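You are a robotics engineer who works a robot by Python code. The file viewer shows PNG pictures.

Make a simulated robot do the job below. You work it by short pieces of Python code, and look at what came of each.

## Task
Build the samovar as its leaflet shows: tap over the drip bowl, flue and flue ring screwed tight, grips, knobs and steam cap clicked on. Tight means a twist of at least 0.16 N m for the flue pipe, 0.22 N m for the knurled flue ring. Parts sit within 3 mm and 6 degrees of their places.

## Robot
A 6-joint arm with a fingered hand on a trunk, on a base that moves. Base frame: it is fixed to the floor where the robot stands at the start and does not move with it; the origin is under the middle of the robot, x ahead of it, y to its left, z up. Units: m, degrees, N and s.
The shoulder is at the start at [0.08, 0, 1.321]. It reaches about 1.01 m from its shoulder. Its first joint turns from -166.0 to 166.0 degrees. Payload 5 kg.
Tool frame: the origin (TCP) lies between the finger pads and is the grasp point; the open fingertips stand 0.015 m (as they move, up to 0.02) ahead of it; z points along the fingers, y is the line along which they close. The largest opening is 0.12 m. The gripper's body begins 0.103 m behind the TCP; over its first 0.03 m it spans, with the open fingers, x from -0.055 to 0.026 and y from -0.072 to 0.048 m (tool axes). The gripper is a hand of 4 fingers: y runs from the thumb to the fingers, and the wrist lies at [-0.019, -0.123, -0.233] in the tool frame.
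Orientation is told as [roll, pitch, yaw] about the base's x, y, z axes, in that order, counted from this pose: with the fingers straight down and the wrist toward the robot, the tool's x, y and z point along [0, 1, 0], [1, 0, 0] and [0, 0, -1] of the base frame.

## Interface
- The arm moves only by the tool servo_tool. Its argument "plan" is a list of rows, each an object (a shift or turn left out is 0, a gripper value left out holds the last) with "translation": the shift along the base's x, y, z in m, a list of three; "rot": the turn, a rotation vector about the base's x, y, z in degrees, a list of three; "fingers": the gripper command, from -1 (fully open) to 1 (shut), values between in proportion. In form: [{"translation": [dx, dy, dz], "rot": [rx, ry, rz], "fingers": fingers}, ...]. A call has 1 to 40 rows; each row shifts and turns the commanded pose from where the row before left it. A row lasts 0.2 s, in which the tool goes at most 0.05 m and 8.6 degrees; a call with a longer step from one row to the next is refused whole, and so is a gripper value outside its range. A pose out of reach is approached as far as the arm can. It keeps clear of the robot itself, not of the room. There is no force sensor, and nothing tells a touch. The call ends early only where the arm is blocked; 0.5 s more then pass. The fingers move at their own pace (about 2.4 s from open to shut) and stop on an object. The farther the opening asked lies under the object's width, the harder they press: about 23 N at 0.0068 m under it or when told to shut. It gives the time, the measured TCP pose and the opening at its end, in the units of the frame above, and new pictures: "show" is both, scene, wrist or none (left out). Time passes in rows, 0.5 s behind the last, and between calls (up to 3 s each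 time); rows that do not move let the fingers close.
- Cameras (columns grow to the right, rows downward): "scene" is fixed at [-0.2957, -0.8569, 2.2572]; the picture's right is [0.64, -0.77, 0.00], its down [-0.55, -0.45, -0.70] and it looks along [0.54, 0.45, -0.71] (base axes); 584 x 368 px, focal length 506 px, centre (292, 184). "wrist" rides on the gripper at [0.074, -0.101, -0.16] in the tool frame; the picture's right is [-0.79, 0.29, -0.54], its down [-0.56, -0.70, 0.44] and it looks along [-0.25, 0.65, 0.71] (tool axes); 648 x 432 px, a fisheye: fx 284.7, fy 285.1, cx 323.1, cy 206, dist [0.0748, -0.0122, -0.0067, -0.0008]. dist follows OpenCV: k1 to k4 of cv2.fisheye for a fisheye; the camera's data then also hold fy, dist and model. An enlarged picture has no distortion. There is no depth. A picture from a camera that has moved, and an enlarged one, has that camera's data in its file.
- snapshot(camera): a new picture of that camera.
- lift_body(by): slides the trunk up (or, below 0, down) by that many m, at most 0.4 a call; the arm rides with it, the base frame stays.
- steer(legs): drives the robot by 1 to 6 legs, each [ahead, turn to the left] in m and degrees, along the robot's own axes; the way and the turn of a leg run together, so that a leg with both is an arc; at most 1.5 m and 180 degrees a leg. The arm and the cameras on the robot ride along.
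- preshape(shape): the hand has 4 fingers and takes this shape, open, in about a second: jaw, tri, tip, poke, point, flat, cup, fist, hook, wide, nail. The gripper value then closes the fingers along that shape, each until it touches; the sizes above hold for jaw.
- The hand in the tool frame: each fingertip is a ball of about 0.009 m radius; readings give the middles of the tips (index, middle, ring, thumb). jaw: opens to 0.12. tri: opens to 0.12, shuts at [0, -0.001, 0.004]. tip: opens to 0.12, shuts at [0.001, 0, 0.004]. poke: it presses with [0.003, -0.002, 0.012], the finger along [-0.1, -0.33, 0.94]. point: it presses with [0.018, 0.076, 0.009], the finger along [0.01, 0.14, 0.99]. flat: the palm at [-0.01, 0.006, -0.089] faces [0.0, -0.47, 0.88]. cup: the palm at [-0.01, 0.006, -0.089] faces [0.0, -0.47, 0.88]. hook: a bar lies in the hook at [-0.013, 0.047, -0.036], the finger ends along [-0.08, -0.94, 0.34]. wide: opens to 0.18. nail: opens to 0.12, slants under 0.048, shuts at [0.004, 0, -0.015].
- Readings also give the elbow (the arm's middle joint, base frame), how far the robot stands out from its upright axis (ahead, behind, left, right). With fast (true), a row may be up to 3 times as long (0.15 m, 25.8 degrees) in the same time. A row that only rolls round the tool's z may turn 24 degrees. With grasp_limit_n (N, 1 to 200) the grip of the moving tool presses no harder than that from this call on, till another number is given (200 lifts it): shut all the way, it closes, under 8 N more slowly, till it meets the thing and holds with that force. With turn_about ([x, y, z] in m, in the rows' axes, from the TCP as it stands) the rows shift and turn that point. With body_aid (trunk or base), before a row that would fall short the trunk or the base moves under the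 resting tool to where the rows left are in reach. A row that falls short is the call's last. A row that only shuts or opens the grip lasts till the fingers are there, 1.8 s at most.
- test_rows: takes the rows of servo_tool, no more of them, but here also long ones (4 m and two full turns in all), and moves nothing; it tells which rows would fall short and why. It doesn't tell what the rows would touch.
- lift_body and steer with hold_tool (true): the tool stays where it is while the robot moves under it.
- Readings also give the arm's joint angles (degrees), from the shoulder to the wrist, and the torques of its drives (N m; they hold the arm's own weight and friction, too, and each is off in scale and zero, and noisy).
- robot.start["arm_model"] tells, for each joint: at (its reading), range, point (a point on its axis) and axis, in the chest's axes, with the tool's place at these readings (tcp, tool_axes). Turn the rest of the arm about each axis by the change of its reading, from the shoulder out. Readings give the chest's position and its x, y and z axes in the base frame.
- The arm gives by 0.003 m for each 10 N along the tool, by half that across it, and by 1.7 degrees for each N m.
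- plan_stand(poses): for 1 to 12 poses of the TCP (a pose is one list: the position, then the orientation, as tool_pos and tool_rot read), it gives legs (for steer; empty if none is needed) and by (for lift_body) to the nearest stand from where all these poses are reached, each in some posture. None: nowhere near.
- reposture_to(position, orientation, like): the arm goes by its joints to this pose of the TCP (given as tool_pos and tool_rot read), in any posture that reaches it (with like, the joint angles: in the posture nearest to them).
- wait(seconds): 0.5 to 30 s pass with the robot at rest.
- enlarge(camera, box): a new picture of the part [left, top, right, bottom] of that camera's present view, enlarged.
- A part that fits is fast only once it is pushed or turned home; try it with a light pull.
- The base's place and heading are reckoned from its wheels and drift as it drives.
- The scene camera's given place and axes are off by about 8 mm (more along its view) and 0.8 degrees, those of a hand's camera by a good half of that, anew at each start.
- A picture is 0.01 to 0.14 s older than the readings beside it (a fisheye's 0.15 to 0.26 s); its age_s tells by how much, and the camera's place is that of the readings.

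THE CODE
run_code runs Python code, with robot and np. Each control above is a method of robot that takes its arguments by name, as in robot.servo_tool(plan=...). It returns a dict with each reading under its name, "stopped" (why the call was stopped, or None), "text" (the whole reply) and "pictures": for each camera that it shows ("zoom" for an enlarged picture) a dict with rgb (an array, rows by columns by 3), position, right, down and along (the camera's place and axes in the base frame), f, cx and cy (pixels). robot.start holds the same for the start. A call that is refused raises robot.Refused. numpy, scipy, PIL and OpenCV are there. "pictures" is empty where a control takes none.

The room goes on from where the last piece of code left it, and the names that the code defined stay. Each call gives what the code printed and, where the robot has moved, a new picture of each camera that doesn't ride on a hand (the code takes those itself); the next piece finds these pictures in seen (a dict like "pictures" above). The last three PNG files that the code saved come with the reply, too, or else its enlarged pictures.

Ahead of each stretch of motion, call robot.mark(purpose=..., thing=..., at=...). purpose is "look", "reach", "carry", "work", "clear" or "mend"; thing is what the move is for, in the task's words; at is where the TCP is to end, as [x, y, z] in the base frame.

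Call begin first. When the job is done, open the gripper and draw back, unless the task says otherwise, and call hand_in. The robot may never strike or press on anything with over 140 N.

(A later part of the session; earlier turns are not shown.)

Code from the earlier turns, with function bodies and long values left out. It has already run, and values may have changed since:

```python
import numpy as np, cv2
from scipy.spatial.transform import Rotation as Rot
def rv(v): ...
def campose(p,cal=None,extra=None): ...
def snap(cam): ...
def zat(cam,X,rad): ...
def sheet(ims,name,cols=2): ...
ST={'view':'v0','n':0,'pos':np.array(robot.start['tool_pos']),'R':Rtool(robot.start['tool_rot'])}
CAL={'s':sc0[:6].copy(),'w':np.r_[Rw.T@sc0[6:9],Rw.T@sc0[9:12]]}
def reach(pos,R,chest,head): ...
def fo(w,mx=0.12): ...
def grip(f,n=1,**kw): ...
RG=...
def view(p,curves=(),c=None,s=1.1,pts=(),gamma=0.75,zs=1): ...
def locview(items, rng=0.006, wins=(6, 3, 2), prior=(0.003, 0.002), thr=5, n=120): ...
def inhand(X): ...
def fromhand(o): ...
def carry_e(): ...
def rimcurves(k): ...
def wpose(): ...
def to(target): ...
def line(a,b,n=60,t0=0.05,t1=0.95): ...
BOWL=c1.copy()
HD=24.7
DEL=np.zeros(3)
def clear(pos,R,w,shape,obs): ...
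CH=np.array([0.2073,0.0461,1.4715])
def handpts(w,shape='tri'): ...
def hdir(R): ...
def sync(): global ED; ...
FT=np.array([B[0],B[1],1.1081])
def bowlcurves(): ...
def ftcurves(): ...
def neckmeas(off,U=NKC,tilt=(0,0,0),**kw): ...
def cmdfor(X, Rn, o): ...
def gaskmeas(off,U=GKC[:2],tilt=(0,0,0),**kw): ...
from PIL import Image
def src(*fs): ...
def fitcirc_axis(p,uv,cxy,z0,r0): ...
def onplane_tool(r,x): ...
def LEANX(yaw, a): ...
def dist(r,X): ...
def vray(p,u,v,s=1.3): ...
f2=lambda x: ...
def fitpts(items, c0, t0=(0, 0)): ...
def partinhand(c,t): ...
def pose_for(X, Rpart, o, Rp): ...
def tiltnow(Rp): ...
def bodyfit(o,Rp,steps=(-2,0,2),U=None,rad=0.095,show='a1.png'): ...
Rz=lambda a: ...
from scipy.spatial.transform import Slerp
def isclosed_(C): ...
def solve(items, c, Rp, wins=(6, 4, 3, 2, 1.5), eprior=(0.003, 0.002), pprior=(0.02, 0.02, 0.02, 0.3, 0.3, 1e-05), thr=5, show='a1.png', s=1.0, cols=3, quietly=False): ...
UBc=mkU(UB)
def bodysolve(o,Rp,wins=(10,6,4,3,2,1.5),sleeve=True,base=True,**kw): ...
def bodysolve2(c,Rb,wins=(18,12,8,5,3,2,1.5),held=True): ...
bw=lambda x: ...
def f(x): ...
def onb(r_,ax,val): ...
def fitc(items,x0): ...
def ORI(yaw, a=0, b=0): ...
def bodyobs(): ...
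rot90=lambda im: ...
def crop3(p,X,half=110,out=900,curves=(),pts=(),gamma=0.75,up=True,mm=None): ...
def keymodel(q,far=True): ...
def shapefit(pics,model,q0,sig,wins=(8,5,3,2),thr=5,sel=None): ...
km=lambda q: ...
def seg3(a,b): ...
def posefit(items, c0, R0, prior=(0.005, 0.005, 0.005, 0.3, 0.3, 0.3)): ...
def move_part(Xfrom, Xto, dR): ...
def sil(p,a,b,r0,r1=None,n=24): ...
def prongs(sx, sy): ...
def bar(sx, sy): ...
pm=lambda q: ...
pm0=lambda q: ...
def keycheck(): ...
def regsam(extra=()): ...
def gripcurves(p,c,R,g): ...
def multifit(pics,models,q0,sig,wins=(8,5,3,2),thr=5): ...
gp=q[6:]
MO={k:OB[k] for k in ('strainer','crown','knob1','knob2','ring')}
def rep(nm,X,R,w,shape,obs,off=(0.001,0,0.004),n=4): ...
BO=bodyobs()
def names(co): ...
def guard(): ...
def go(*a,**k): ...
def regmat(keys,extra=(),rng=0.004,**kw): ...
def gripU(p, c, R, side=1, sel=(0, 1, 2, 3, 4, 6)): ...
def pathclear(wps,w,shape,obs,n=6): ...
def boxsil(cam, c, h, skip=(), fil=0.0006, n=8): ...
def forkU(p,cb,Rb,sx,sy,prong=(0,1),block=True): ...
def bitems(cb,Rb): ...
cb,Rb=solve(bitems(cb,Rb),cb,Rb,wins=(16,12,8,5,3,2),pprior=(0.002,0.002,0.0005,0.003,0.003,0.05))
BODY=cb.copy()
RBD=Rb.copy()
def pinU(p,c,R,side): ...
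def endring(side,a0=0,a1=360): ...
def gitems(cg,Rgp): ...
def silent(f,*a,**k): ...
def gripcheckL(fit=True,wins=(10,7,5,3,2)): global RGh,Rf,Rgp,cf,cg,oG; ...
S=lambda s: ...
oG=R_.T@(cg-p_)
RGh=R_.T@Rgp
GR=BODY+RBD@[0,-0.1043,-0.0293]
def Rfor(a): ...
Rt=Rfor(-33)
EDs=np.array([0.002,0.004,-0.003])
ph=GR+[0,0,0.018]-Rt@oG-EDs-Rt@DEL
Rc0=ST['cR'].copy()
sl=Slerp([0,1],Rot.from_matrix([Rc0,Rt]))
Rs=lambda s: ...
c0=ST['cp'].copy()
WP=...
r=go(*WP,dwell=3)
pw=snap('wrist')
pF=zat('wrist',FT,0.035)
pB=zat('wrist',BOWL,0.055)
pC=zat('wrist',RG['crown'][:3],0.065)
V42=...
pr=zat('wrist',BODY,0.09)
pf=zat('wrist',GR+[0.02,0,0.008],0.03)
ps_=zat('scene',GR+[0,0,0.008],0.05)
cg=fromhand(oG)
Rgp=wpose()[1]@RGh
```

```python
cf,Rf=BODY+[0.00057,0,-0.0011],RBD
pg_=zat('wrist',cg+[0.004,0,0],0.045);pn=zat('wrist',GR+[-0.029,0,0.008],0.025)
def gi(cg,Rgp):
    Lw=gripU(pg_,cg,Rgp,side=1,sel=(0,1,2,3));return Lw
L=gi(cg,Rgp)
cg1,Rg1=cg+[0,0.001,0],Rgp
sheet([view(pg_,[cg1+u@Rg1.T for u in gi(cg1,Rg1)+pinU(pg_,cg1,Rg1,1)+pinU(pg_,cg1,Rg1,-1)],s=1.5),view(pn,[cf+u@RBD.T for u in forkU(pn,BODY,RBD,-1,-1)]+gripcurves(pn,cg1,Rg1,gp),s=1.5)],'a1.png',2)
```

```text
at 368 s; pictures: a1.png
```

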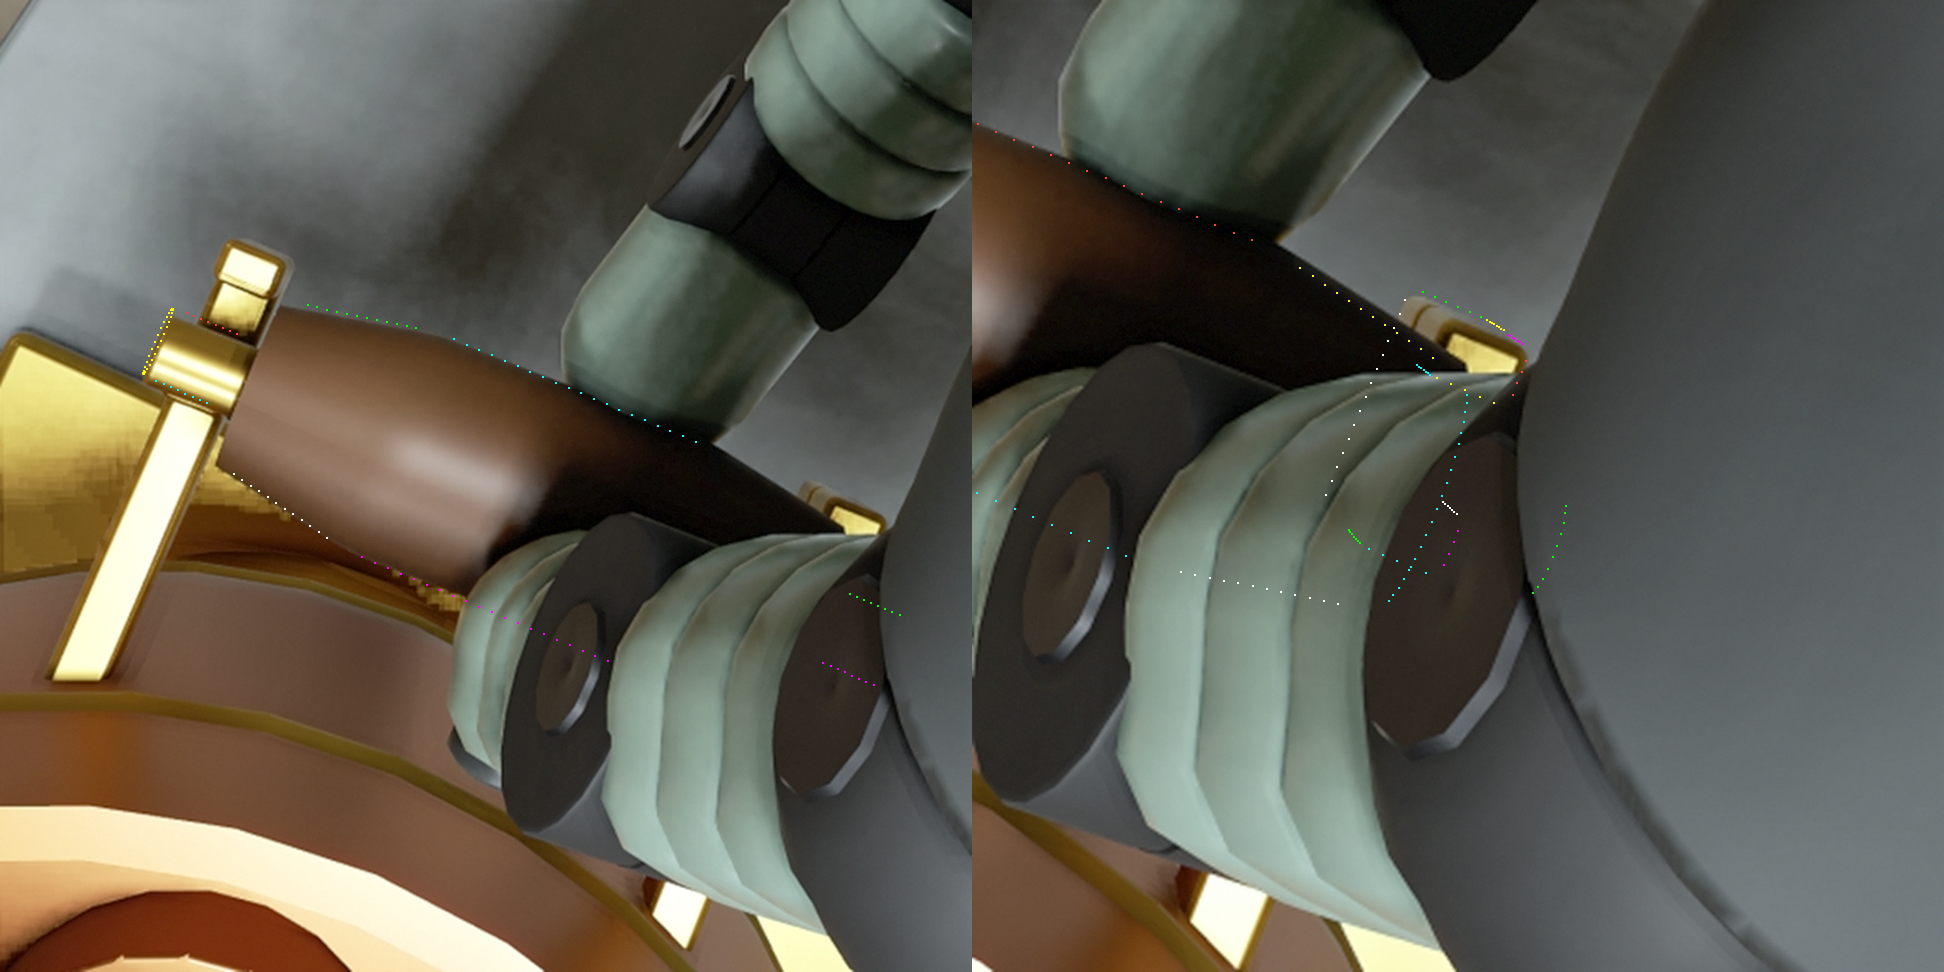

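```python
def gUR(p,c,R):
    L=[(u-c)@R for u in gripcurves(p,c,R,gp)]
    # 0 top main,1 bottom main,2,3 far taper,4 near taper (outer side),6 far wood end,8 far pin end
    return [L[0],L[1][12:],L[2],L[3],L[4][:10],L[6],L[8]]+pinU(p,c,R,1)
def fUR(p,cf,Rf):
    # outer prong and the arm of the far fork, outer prong of the near fork
    cam=Rf.T@(campose(p)[1]-cf)
    L=boxsil(cam,[0.029,-0.1099,-0.0268],[0.0028,0.002,0.0035],skip=[(2,-1)])
    L+=[u for u in boxsil(cam,[0.029,-0.085,-0.0352],[0.003,0.010,0.004]) if abs(u[0,1]-u[-1,1])>0.005]
    return L
def gripcheckR(fit=True,wins=(10,7,5,3,2),pr_=(0.001,0.0012,0.0007,1e-5,0.04,0.04),show=True):
    global oG,RGh,cf,Rf,cg,Rgp,cb,Rb
    carry_e();silent(locview,[(zat('wrist',BOWL,0.055),[bowlcurves()[1]]),(zat('wrist',FT,0.035),ftcurves()),(zat('wrist',RG['crown'][:3],0.065),rimcurves('crown'))],rng=0.003)
    pr=zat('wrist',BODY,0.09);psb=zat('scene',BODY,0.12)
    pf=zat('wrist',GR+[0.026,0.008,0.003],0.025)
    cb,Rb=solve([(pr,UBc[:2],[]),(psb,UBc[:2],[])],BODY,RBD,wins=(16,10,6,4,3,2),eprior=(1e-6,1e-6),pprior=(0.003,0.003,0.001,0.03,0.03,1e-5),show=None,quietly=True)
    print('body',((cb-BODY)*1e3).round(1),'tilt',np.degrees([-Rb[1,2],Rb[0,2]]).round(2))
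    cf,Rf=cb+[0.00057,0,-0.0011],Rb
    cf,Rf=solve([(pf,fUR(pf,cf,Rf),[])],cf,Rf,wins=wins,eprior=(1e-6,1e-6),pprior=(0.0007,0.0007,0.0002,1e-5,1e-5,1e-5),show=None,quietly=True)
    print('fork shift',((cf-cb-[0.00057,0,-0.0011])*1e3).round(1))
    cg=fromhand(oG);Rgp=wpose()[1]@RGh;pg_=zat('wrist',cg+[0.004,0,0],0.045)
    if fit:
        for k in range(2): c_,R_=solve([(pg_,gUR(pg_,cg if k==0 else c_,Rgp if k==0 else R_),[])],cg if k==0 else c_,Rgp if k==0 else R_,wins=wins if k==0 else (3,2),eprior=(1e-6,1e-6),pprior=pr_,show=None,quietly=(k==0))
        cg,Rgp=c_,R_
    G_=cf+Rf@[0,-0.1043,-0.0283];offs=[(Rf.T@(cg+Rgp[:,0]*s_*0.029-G_)-[s_*0.029,0,0]) for s_ in (-1,1)]
    print('in hand',inhand(cg),wpose()[1].T@Rgp[:,0],'pins off (near,far) mm',[(x*1e3).round(1) for x in offs])
    if show: sheet([view(pg_,[cg+u@Rgp.T for u in gUR(pg_,cg,Rgp)],s=1.5),view(pf,[cf+u@Rf.T for u in fUR(pf,cf,Rf)]+[cg+u@Rgp.T for u in gUR(pf,cg,Rgp)],s=1.5)],'a1.png',2)
    return G_,offs
G_,offs=gripcheckR()
print(oG,RGh[:,0])
```

```text
body [0.6 0.  0. ] tilt [-0.05  0.02]
fork shift [0.8 0.2 0. ]
c [0.9533 0.1918 1.0524] tilt [39.04  4.85] hd 4.34 +- [0.  0.  0.5] [0.   0.6  0.11] | e [ 2.4  4.9 -3.9] [-0.06  0.12  0.13] [20, 8, 12, 12, 0, 18, 10, 8, 8]
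in hand [0.0049 0.0006 0.0102] [ 0.9336 -0.0088  0.3583] pins off (near,far) mm [array([-1.7,  1. , 20. ]), array([-1.8,  2.8, 17.4])]
[0.0052 0.0009 0.0092] [ 0.9512 -0.0098  0.3084]
at 368 s; pictures: a1.png
```

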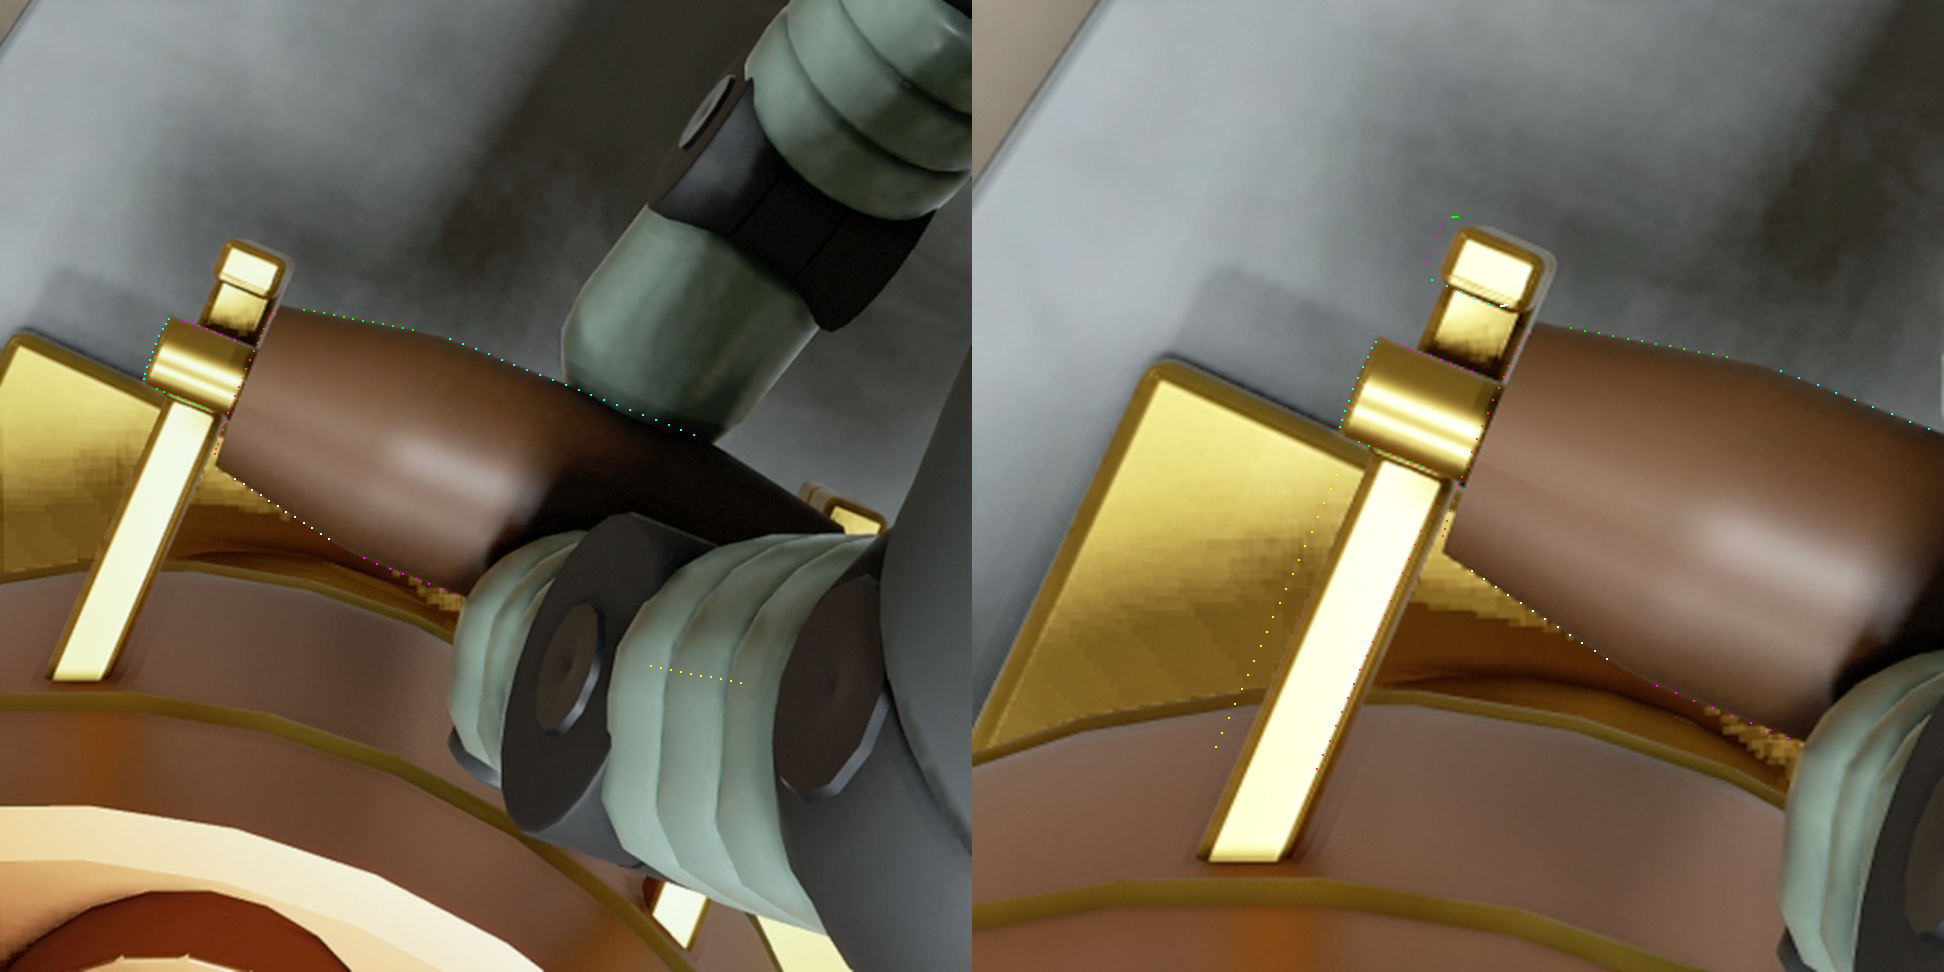

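```python
def gUR(p,c,R):
    L=[(u-c)@R for u in gripcurves(p,c,R,gp)]
    return [L[0][11:],L[1][12:],L[2],L[3],L[5][:8],L[6],L[8]]+pinU(p,c,R,1)
cg=fromhand(oG);Rgp=wpose()[1]@RGh
c_,R_=cg+[0,0.001,0],Rz(1.2)@Rgp
for k in range(2): c_,R_=solve([(pg_,gUR(pg_,c_,R_),[])],c_,R_,wins=(6,4,3,2),eprior=(1e-6,1e-6),pprior=(0.001,0.001,0.0007,1e-5,0.04,0.04),show=None)
print('in hand',inhand(c_),wpose()[1].T@R_[:,0],'axis',R_[:,0])
def rect(c,R,hx,hy): 
    P=[c+R@np.array(v) for v in ([hx,hy,0],[-hx,hy,0],[-hx,-hy,0],[hx,-hy,0])];return np.vstack([line(P[i],P[(i+1)%4],8,0,1) for i in range(4)])
cf=BODY+[0.00057,0,-0.0011]
pf=zat('wrist',GR+[0.029,0.0,0.004],0.015);pn=zat('wrist',GR+[-0.029,-0.004,0.004],0.015)
tops=lambda sx:[rect(cf+RBD@[sx*0.029,-y,-0.0233],RBD,0.0028,0.002) for y in (0.1099,0.0988)]
sheet([view(pg_,[c_+u@R_.T for u in gUR(pg_,c_,R_)],s=1.0),view(pf,tops(1),s=1.0),view(pn,tops(-1),s=1.0)],'a1.png',3)
```

```text
c [0.9532 0.1918 1.0527] tilt [39.06  4.51] hd 4.22 +- [0.  0.  0.4] [0.   0.57 0.09] | e [ 2.4  4.9 -3.9] [-0.06  0.12  0.13] [9, 8, 12, 12, 8, 20, 10, 8, 8]
c [0.9533 0.1918 1.0525] tilt [39.06  4.85] hd 4.28 +- [0.  0.  0.4] [0.   0.56 0.09] | e [ 2.4  4.9 -3.9] [-0.06  0.12  0.13] [9, 8, 12, 12, 8, 20, 10, 8, 8]
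in hand [0.0049 0.0005 0.0102] [ 0.9335 -0.0075  0.3584] axis [ 0.9962  0.0745 -0.046 ]
at 368 s; pictures: a1.png
```

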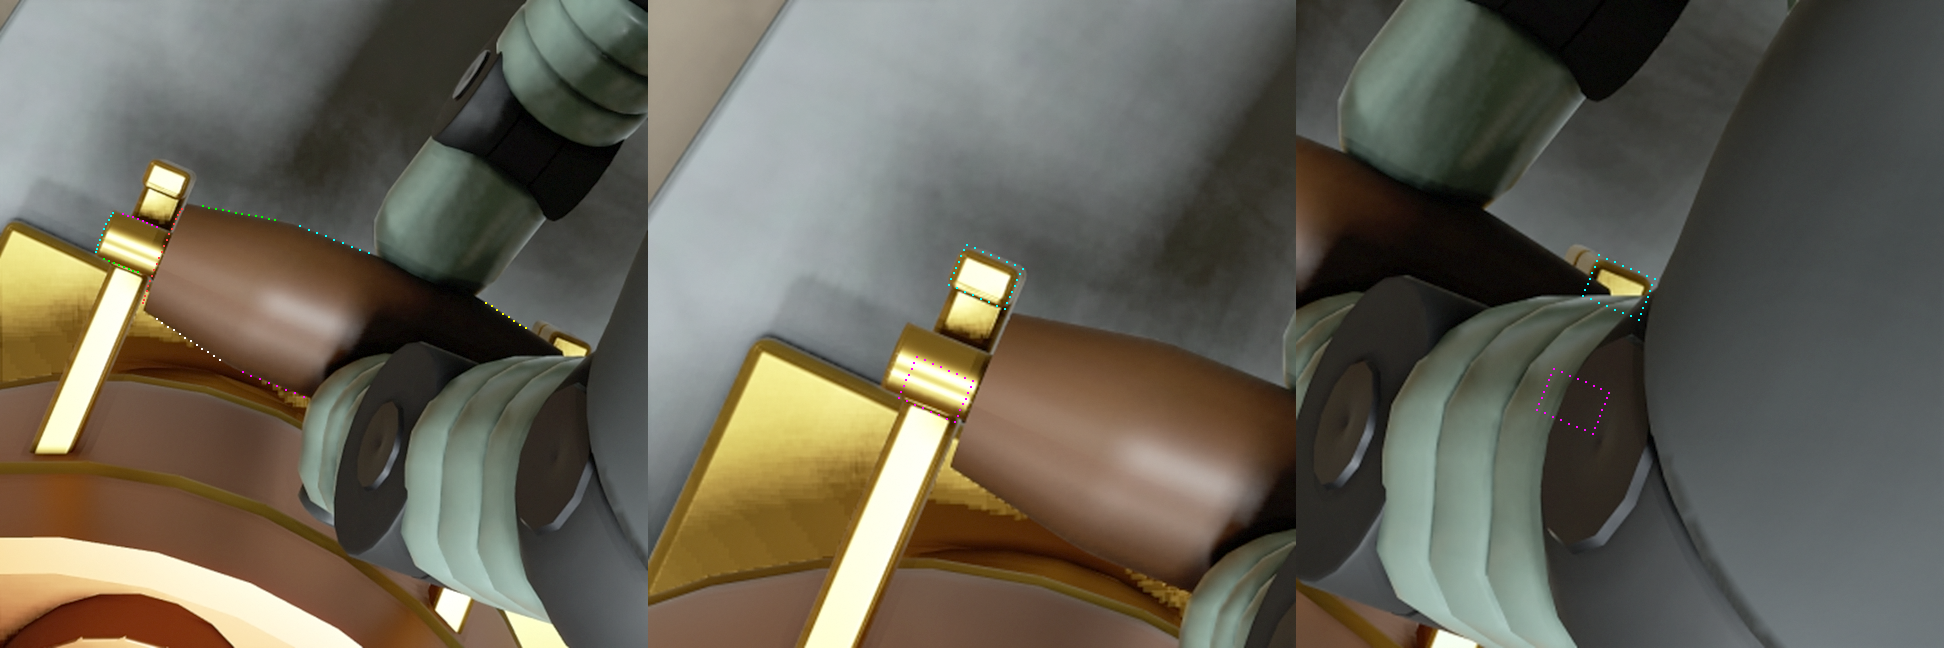

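```python
cg,Rgp=c_,R_;oG=inhand(cg);RGh=wpose()[1].T@Rgp
CF=BODY+[0.0005,0.0003,-0.0011];GS=CF+RBD@[0,-0.1043,-0.0283]
def align(ax,t):
    v=np.cross(ax,t);n=np.linalg.norm(v);return rv(v/n*np.arcsin(n)) if n>1e-9 else np.eye(3)
def gripcheckR(fit=True,show=True,pr_=(0.0007,0.0007,0.0005,1e-5,0.02,0.02)):
    global cg,Rgp,cb,Rb
    carry_e();silent(locview,[(zat('wrist',BOWL,0.055),[bowlcurves()[1]]),(zat('wrist',FT,0.035),ftcurves()),(zat('wrist',RG['crown'][:3],0.065),rimcurves('crown'))],rng=0.003)
    pr=zat('wrist',BODY,0.09);psb=zat('scene',BODY,0.12)
    cb,Rb=solve([(pr,UBc[:2],[]),(psb,UBc[:2],[])],BODY,RBD,wins=(16,10,6,4,3,2),eprior=(1e-6,1e-6),pprior=(0.003,0.003,0.001,0.03,0.03,1e-5),show=None,quietly=True)
    print('body',((cb-BODY)*1e3).round(1),'tilt',np.degrees([-Rb[1,2],Rb[0,2]]).round(2))
    cg=fromhand(oG);Rgp=wpose()[1]@RGh;pg_=zat('wrist',cg+[0.004,0,0],0.045)
    if fit:
        for k in range(2): cg,Rgp=solve([(pg_,gUR(pg_,cg,Rgp),[])],cg,Rgp,wins=(6,4,3,2),eprior=(1e-6,1e-6),pprior=pr_,show=None,quietly=True)
    offs=[(RBD.T@(cg+Rgp[:,0]*s_*0.029-GS)-[s_*0.029,0,0]) for s_ in (-1,1)]
    print('in hand',inhand(cg),wpose()[1].T@Rgp[:,0],'pins off (near,far) mm',[(x*1e3).round(1) for x in offs])
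    pf=zat('wrist',GR+[0.029,0.0,0.004],0.015);pn=zat('wrist',GR+[-0.029,-0.004,0.004],0.015)
    tops=lambda sx:[rect(CF+RBD@[sx*0.029,-y,-0.0233],RBD,0.0028,0.002) for y in (0.1099,0.0988)]
    if show: sheet([view(pg_,[cg+u@Rgp.T for u in gUR(pg_,cg,Rgp)],s=1.0),view(pf,tops(1),s=1.0),view(pn,tops(-1),s=1.0)],'a1.png',3)
    return offs
pt,Rt_=move_part(cg,GS+[0,0,0.0092],align(Rgp[:,0],RBD[:,0]))
print(pt-ST['cp'],reach(pt,Rt_,CH,HD)[0].round(0))
r=go((pt,Rt_,None),v=0.005,w=2,dwell=3)
offs=gripcheckR()
```

```text
[ 0.     -0.0016 -0.0099] [  16.   34.    0.   87.   -8. -105.  106.]
[v1043] t=369.7 pos [0.9451, 0.1807, 1.0554] rot [20.4, 33.0, -88.1] open 0.0126 | dev mm [1.5 0.  4. ] deg [-0.   0.1  0.2] | q [15.9, 34.2, 0.0, 86.7, -7.7, -105.4, 105.6] tq [0.37, 22.2, -1.33, 10.83, -0.25, 0.87, -0.12]  
body [0.5 0.  0.1] tilt [-0.04  0.02]
in hand [0.0048 0.001  0.0109] [ 0.9375 -0.0169  0.3475] pins off (near,far) mm [array([ 0.4, -0.4,  8.8]), array([ 0.4, -0.3,  9.5])]
at 370 s; pictures: scene, a1.png
```

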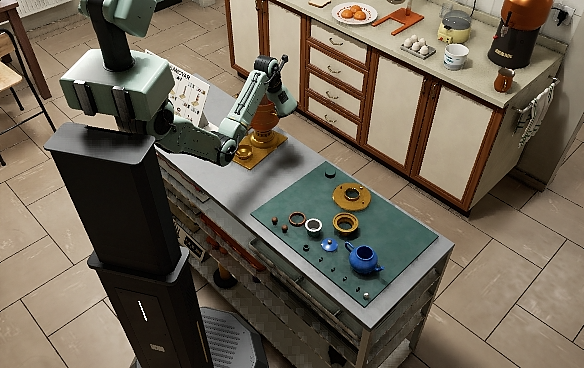

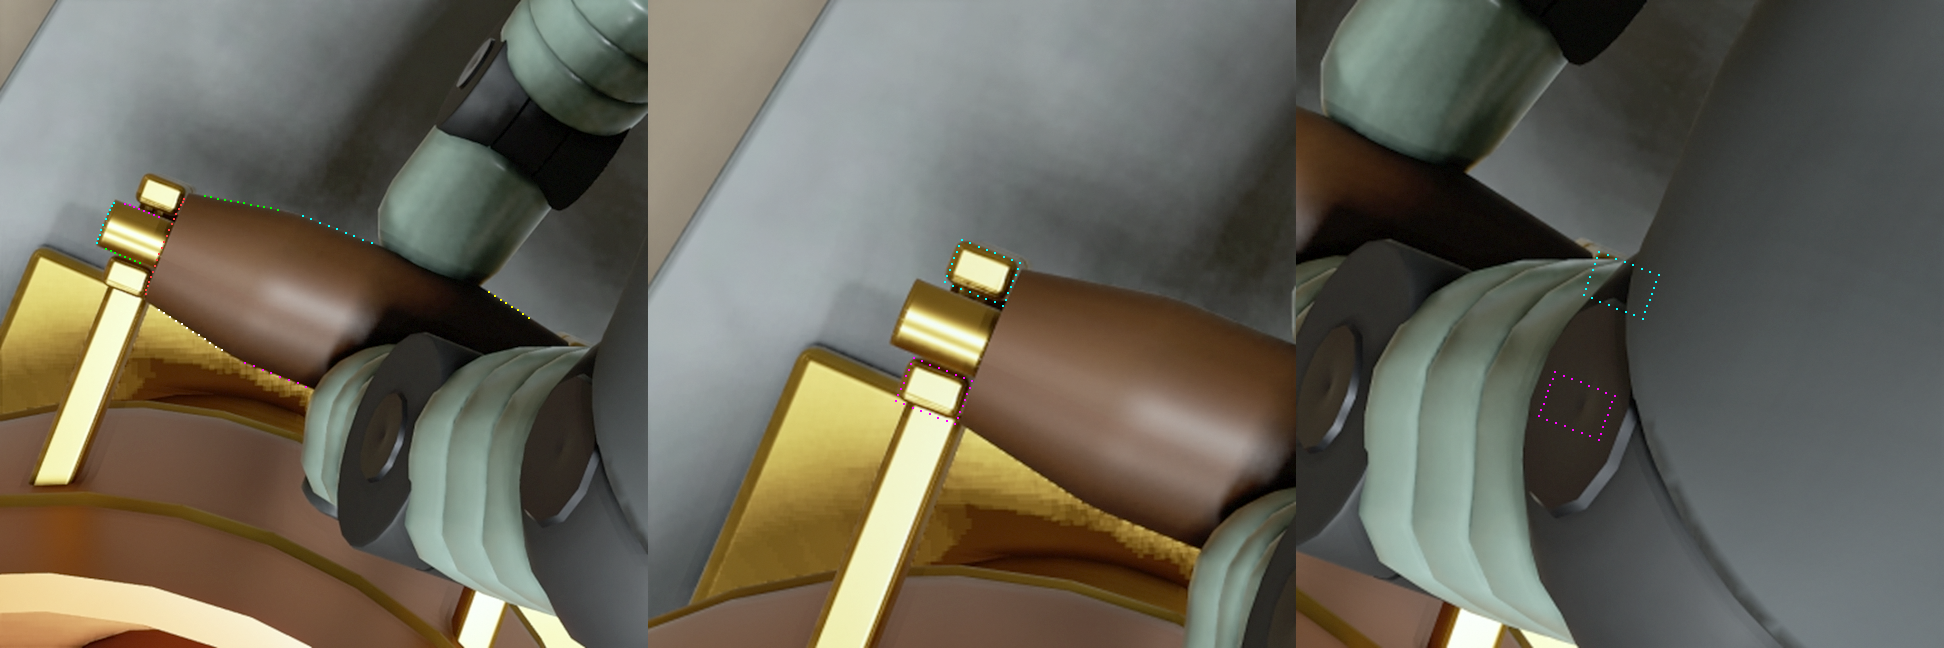

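```python
robot.mark(purpose='work',thing='wooden grip',at=[float(x) for x in wpose()[0]+[0,0,-0.0095]])
r=go((ST['cp']+[-0.0003,0.0002,-0.0058],ST['cR'],None),v=0.002,dwell=2)
offs=gripcheckR()
```

```text
[v1044] t=371.2 pos [0.9457, 0.1811, 1.0476] rot [20.4, 33.0, -88.1] open 0.0127 | dev mm [2.4 0.2 2. ] deg [-0.   0.1  0.2] | q [15.9, 33.8, 0.0, 86.4, -7.7, -104.6, 105.6] tq [-0.22, 21.37, -0.57, 11.02, -0.34, 0.75, -0.01]  
body [ 0.6 -0.1 -0. ] tilt [-0.06 -0.  ]
in hand [0.0048 0.0009 0.0107] [0.9248 0.0188 0.3799] pins off (near,far) mm [array([-0.1, -0.1,  4.3]), array([-0.2, -0.6,  2.1])]
at 371 s; pictures: scene, a1.png
```

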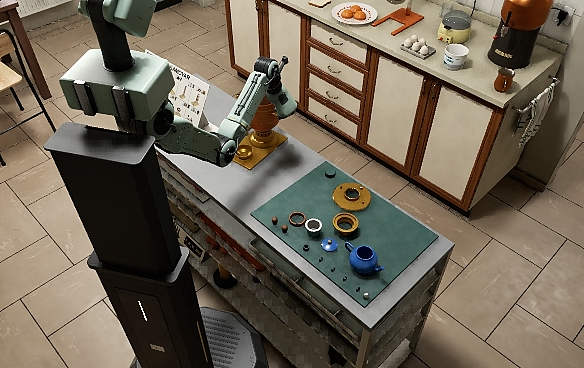

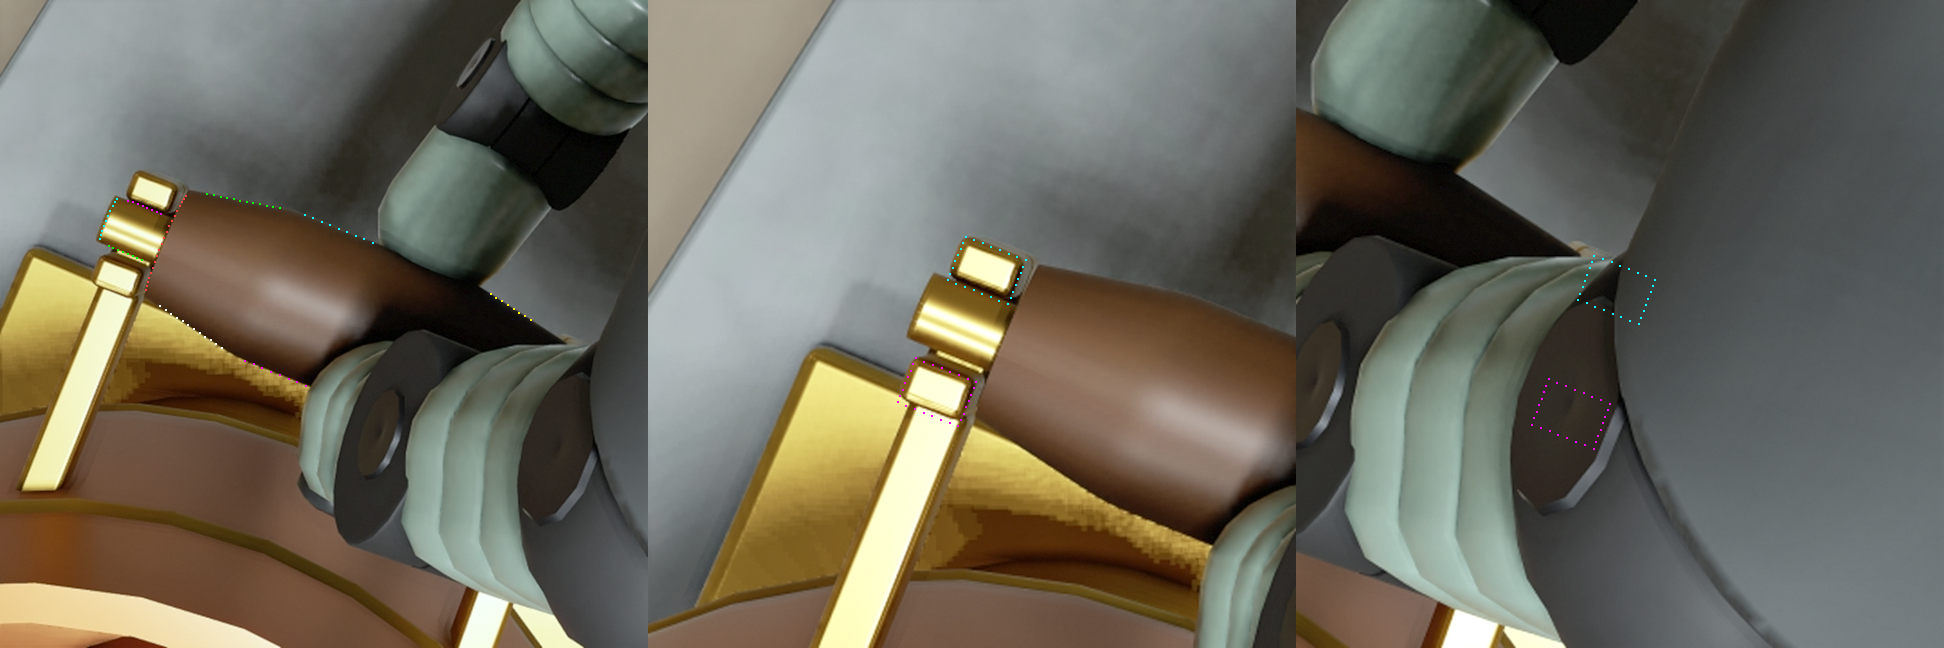

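```python
r=go((ST['cp']+[0,0.0001,-0.0040],ST['cR'],None),v=0.0013,dwell=2)
offs=gripcheckR();print(r['fingertips'])
```

```text
[v1045] t=372.9 pos [0.9448, 0.1798, 1.0456] rot [20.4, 33.0, -88.1] open 0.0127 | dev mm [ 1.5 -1.2  4. ] deg [-0.   0.1  0.2] | q [15.9, 33.6, 0.0, 86.2, -7.7, -104.2, 105.7] tq [-0.37, 21.54, -0.84, 10.61, -0.35, 0.79, -0.06]  
body [ 0.6 -0.  -0.1] tilt [-0.05  0.  ]
in hand [0.0048 0.0008 0.0106] [0.9235 0.0212 0.3831] pins off (near,far) mm [array([-0.2, -0.1,  1.4]), array([-0.3, -0.6, -1. ])]
[[0.0019, 0.016, 0.0048], [-0.0105, -0.0022, -0.0689], [-0.0329, -0.0046, -0.077], [0.0007, -0.0136, 0.0032]]
at 373 s; pictures: scene, a1.png
```

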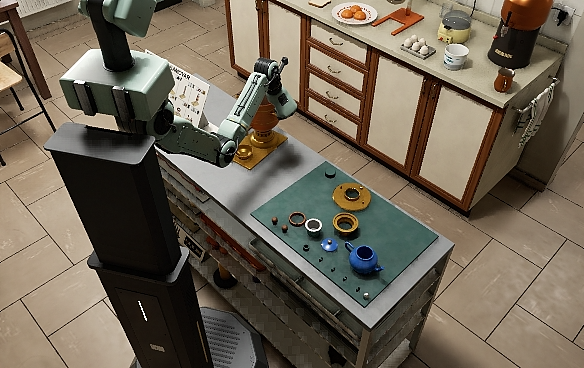

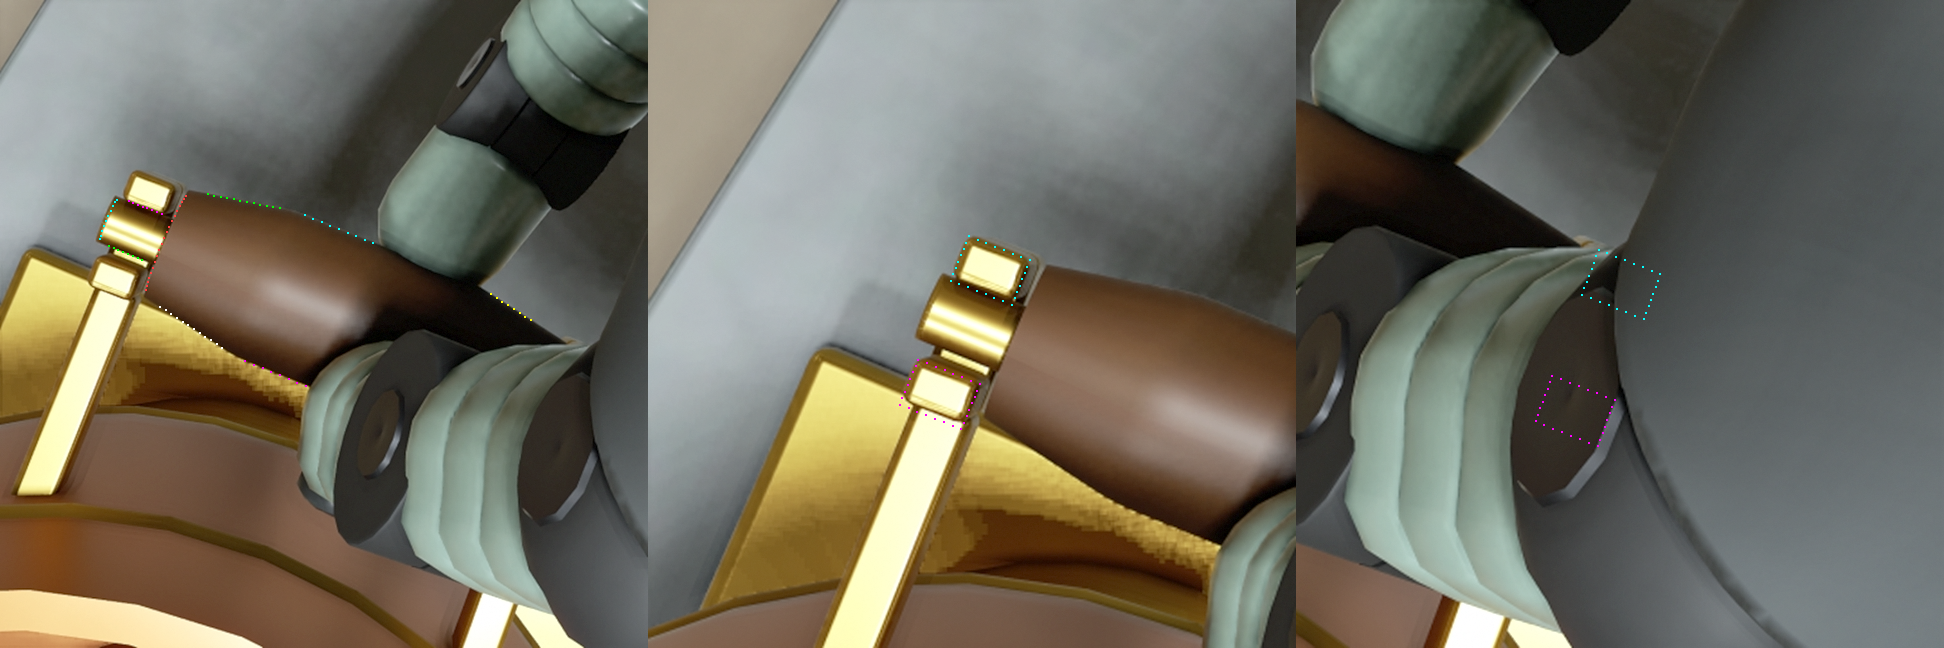

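```python
r=go((ST['cp']+[0,0,-0.0018],ST['cR'],None),v=0.001,dwell=2)
offs=gripcheckR();print(r['fingertips'],wpose()[0])
```

```text
[v1046] t=374.2 pos [0.9437, 0.1806, 1.0426] rot [20.4, 33.0, -88.0] open 0.0126 | dev mm [ 0.4 -0.4  2.8] deg [-0.   0.1  0.3] | q [15.9, 33.4, 0.0, 86.1, -7.7, -103.9, 105.7] tq [-0.37, 20.67, -0.4, 9.16, -0.28, 0.64, -0.05]  
body [ 0.8 -0.4 -0.2] tilt [0.06 0.05]
in hand [0.0051 0.0009 0.0108] [ 0.9392 -0.0006  0.3434] pins off (near,far) mm [array([-0.1, -0.2, -2.4]), array([-0.1, -0.9, -2. ])]
[[0.0013, 0.0143, 0.0052], [-0.0105, -0.0022, -0.0689], [-0.0329, -0.0046, -0.077], [0.0011, -0.0154, 0.0033]] [0.9452 0.1853 1.0391]
at 374 s; pictures: scene, a1.png
```

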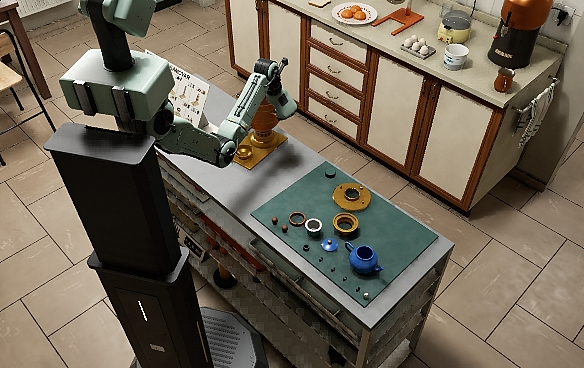

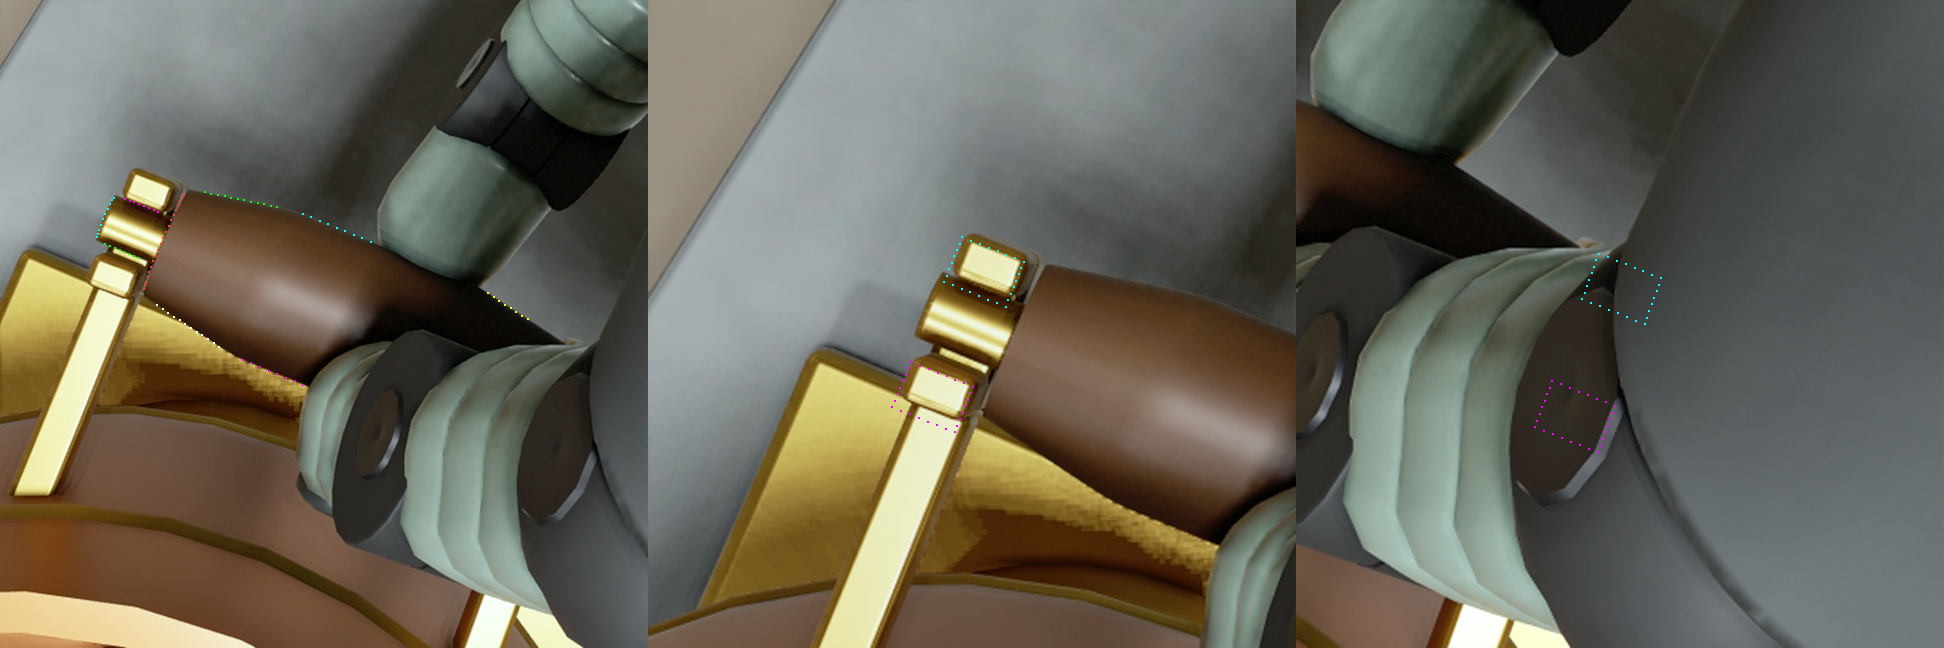

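```python
r=go((ST['cp']+[0,0,0.0040],ST['cR'],None),v=0.0015,dwell=2)
offs=gripcheckR();print(r['fingertips'],wpose()[0])
```

```text
[v1047] t=376.1 pos [0.944, 0.1785, 1.0487] rot [20.6, 33.0, -88.2] open 0.0099 | dev mm [ 0.7 -2.5  4.9] deg [-0.  -0.1  0. ] | q [16.1, 33.7, 0.0, 86.5, -7.8, -104.5, 105.6] tq [-3.53, 19.54, -1.89, 8.05, 0.78, 0.31, -0.45]  
body [ 1.   0.1 -0. ] tilt [-0.07 -0.05]
in hand [0.005  0.0004 0.0103] [ 0.9322 -0.0043  0.362 ] pins off (near,far) mm [array([-0.2, -3.7,  4.5]), array([-0.2, -3.9,  4.2])]
[[0.0035, 0.0102, 0.0037], [-0.0116, -0.0034, -0.0623], [-0.0323, -0.0065, -0.0716], [0.0021, -0.0078, 0.0024]] [0.9456 0.182  1.045 ]
at 376 s; pictures: scene, a1.png
```

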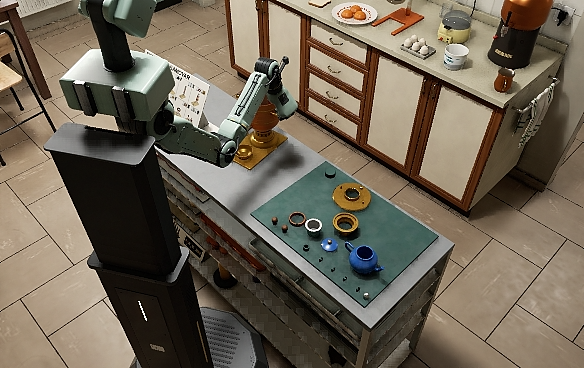

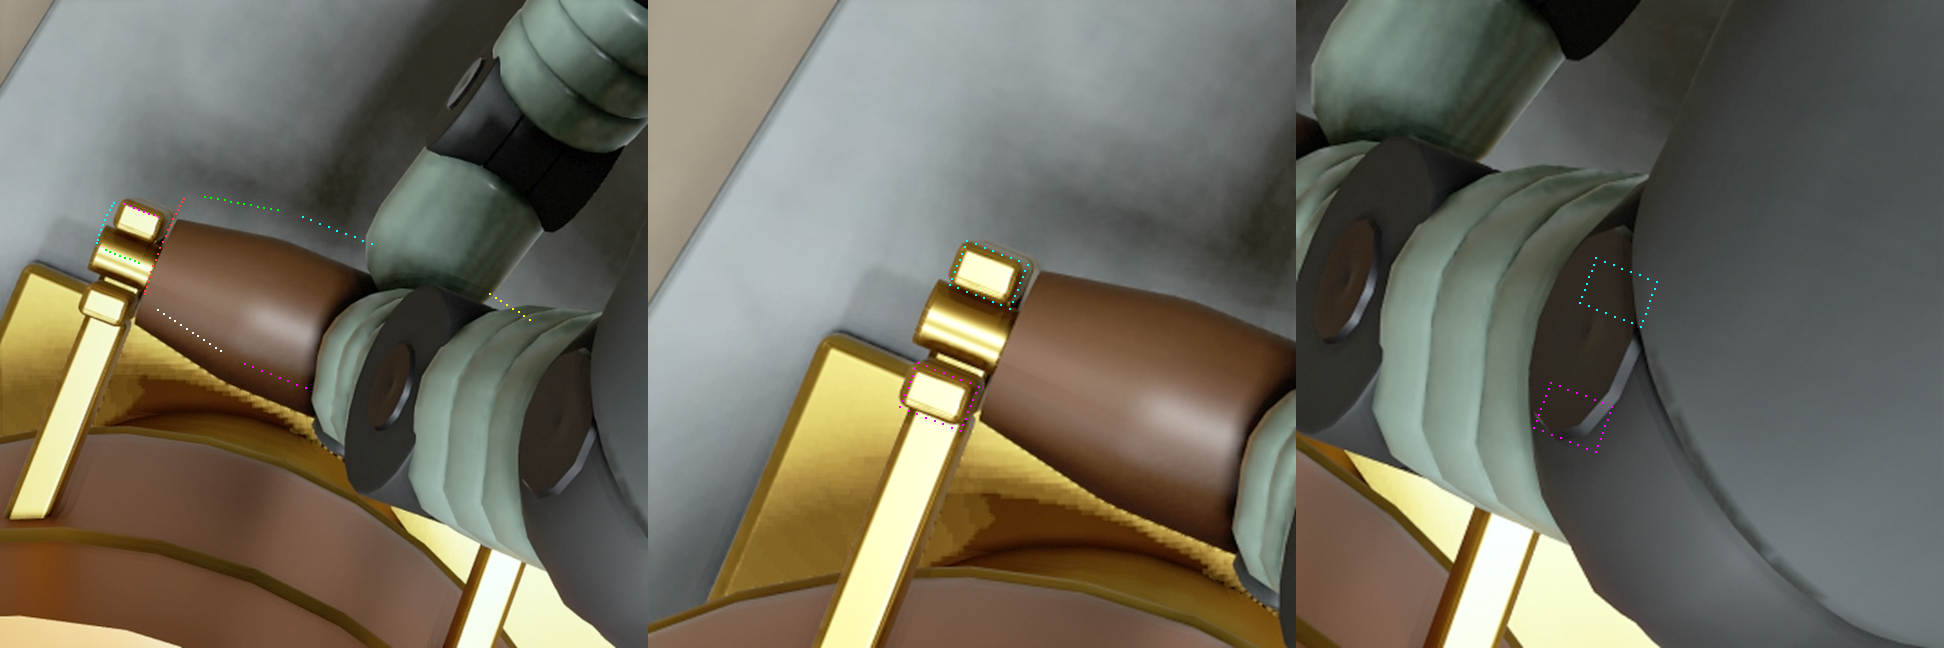

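```python
def gUR2(p,c,R):
    L=[(u-c)@R for u in gripcurves(p,c,R,gp)]
    return [L[0][13:],L[1][14:],L[2],L[3],L[6],L[8]]+pinU(p,c,R,1)[:1]
pg_=zat('wrist',GS+[0.012,0,0],0.035)
cs_,Rs_=GS+[0,0,-0.001],RBD.copy()
for k in range(2): cs_,Rs_=solve([(pg_,gUR2(pg_,cs_,Rs_),[])],cs_,Rs_,wins=(8,6,4,3,2),eprior=(1e-6,1e-6),pprior=(0.001,0.001,0.002,1e-5,0.003,0.03),show=None)
print(RBD.T@(cs_-GS)*1e3,inhand(cs_))
sheet([view(pg_,[cs_+u@Rs_.T for u in gUR2(pg_,cs_,Rs_)],s=1.4)],'a1.png',1)
p_,R_=wpose();print(ST['cp'],p_,p_-ST['cp'])
pn_=cs_-R_@np.array([0.003,0.0007,0.0052]);print(pn_,clear(pn_,R_,0.025,'tip',BO)[:4])
```

```text
c [0.9543 0.19   1.0313] tilt [-0.09  0.08] hd 2.16 +- [0.1 0.1 0.4] [0.   0.16 0.13] | e [ 2.2  5.1 -2.7] [0.03 0.08 0.03] [7, 6, 12, 12, 20, 10, 8]
c [0.9543 0.19   1.0312] tilt [-0.09  0.05] hd 2.16 +- [0.1 0.1 0.5] [0.   0.16 0.13] | e [ 2.2  5.1 -2.7] [0.03 0.08 0.03] [7, 6, 12, 12, 19, 10, 8]
[ 0.5814  0.0505 -2.5377] [0.0028 0.001  0.0179]
[0.9433 0.181  1.0438] [0.9456 0.182  1.045 ] [0.0023 0.001  0.0012]
[0.9497 0.1884 1.0348] [(('thumb', 'b2'), 1), (('thumb', 'b1'), 3), (('thumb', 'b0'), 4), (('thumb', 'b3'), 5)]
at 376 s; pictures: a1.png
```

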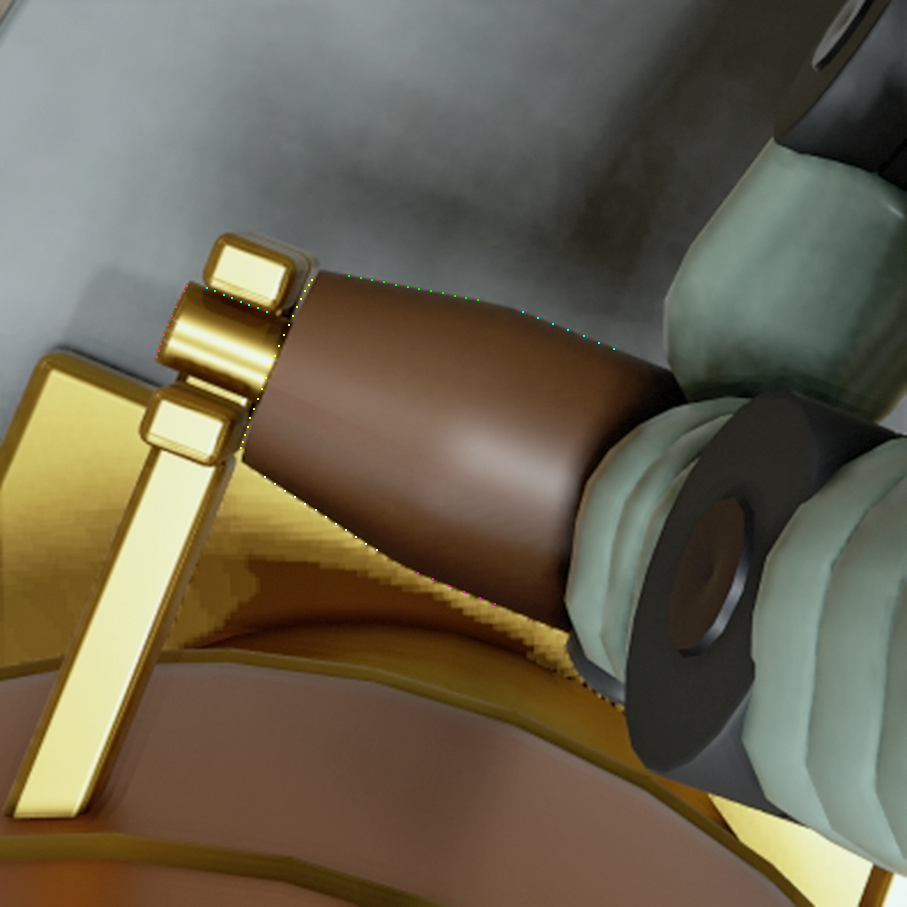

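```python
GRn=cs_+[0,0,0.0014]
robot.mark(purpose='work',thing='wooden grip',at=[float(x) for x in GRn-R_@np.array([0.004,0.0,0.0058])])
r=grip(fo(0.0235));print(r['fingertips'])
offs=silent(gripcheckR,fit=False,show=False);p_,R_=wpose();print(inhand(GRn),p_-ST['cp'])
pn_=GRn-R_@np.array([0.004,-0.0003,0.0058]);print(pn_,clear(pn_,R_,0.0235,'tip',BO)[:3],(to(pn_)-ST['cp'])*1e3)
```

```text
[v1048] t=377.3 pos [0.9437, 0.1803, 1.0466] rot [20.3, 33.0, -88.1] open 0.0255 | dev mm [ 0.4 -0.7  2.8] deg [-0.   0.2  0.3] | q [16.0, 33.7, 0.0, 86.2, -7.7, -104.3, 105.7] tq [-0.48, 22.27, -2.01, 11.08, -0.14, 0.85, -0.06]  
[[0.0006, 0.0211, 0.0049], [-0.0119, -0.0052, -0.0558], [-0.0335, -0.009, -0.066], [0.0004, -0.0222, 0.0035]]
[0.0049 0.0012 0.0132] [ 0.002   0.004  -0.0016]
[0.9486 0.1874 1.0359] [(('thumb', 'b2'), 3), (('thumb', 'b1'), 4), (('thumb', 'b0'), 6)] [ 3.3344  2.4288 -6.3862]
at 377 s; pictures: scene, 1097_zoom.png, 1098_zoom.png, 1099_zoom.png
```

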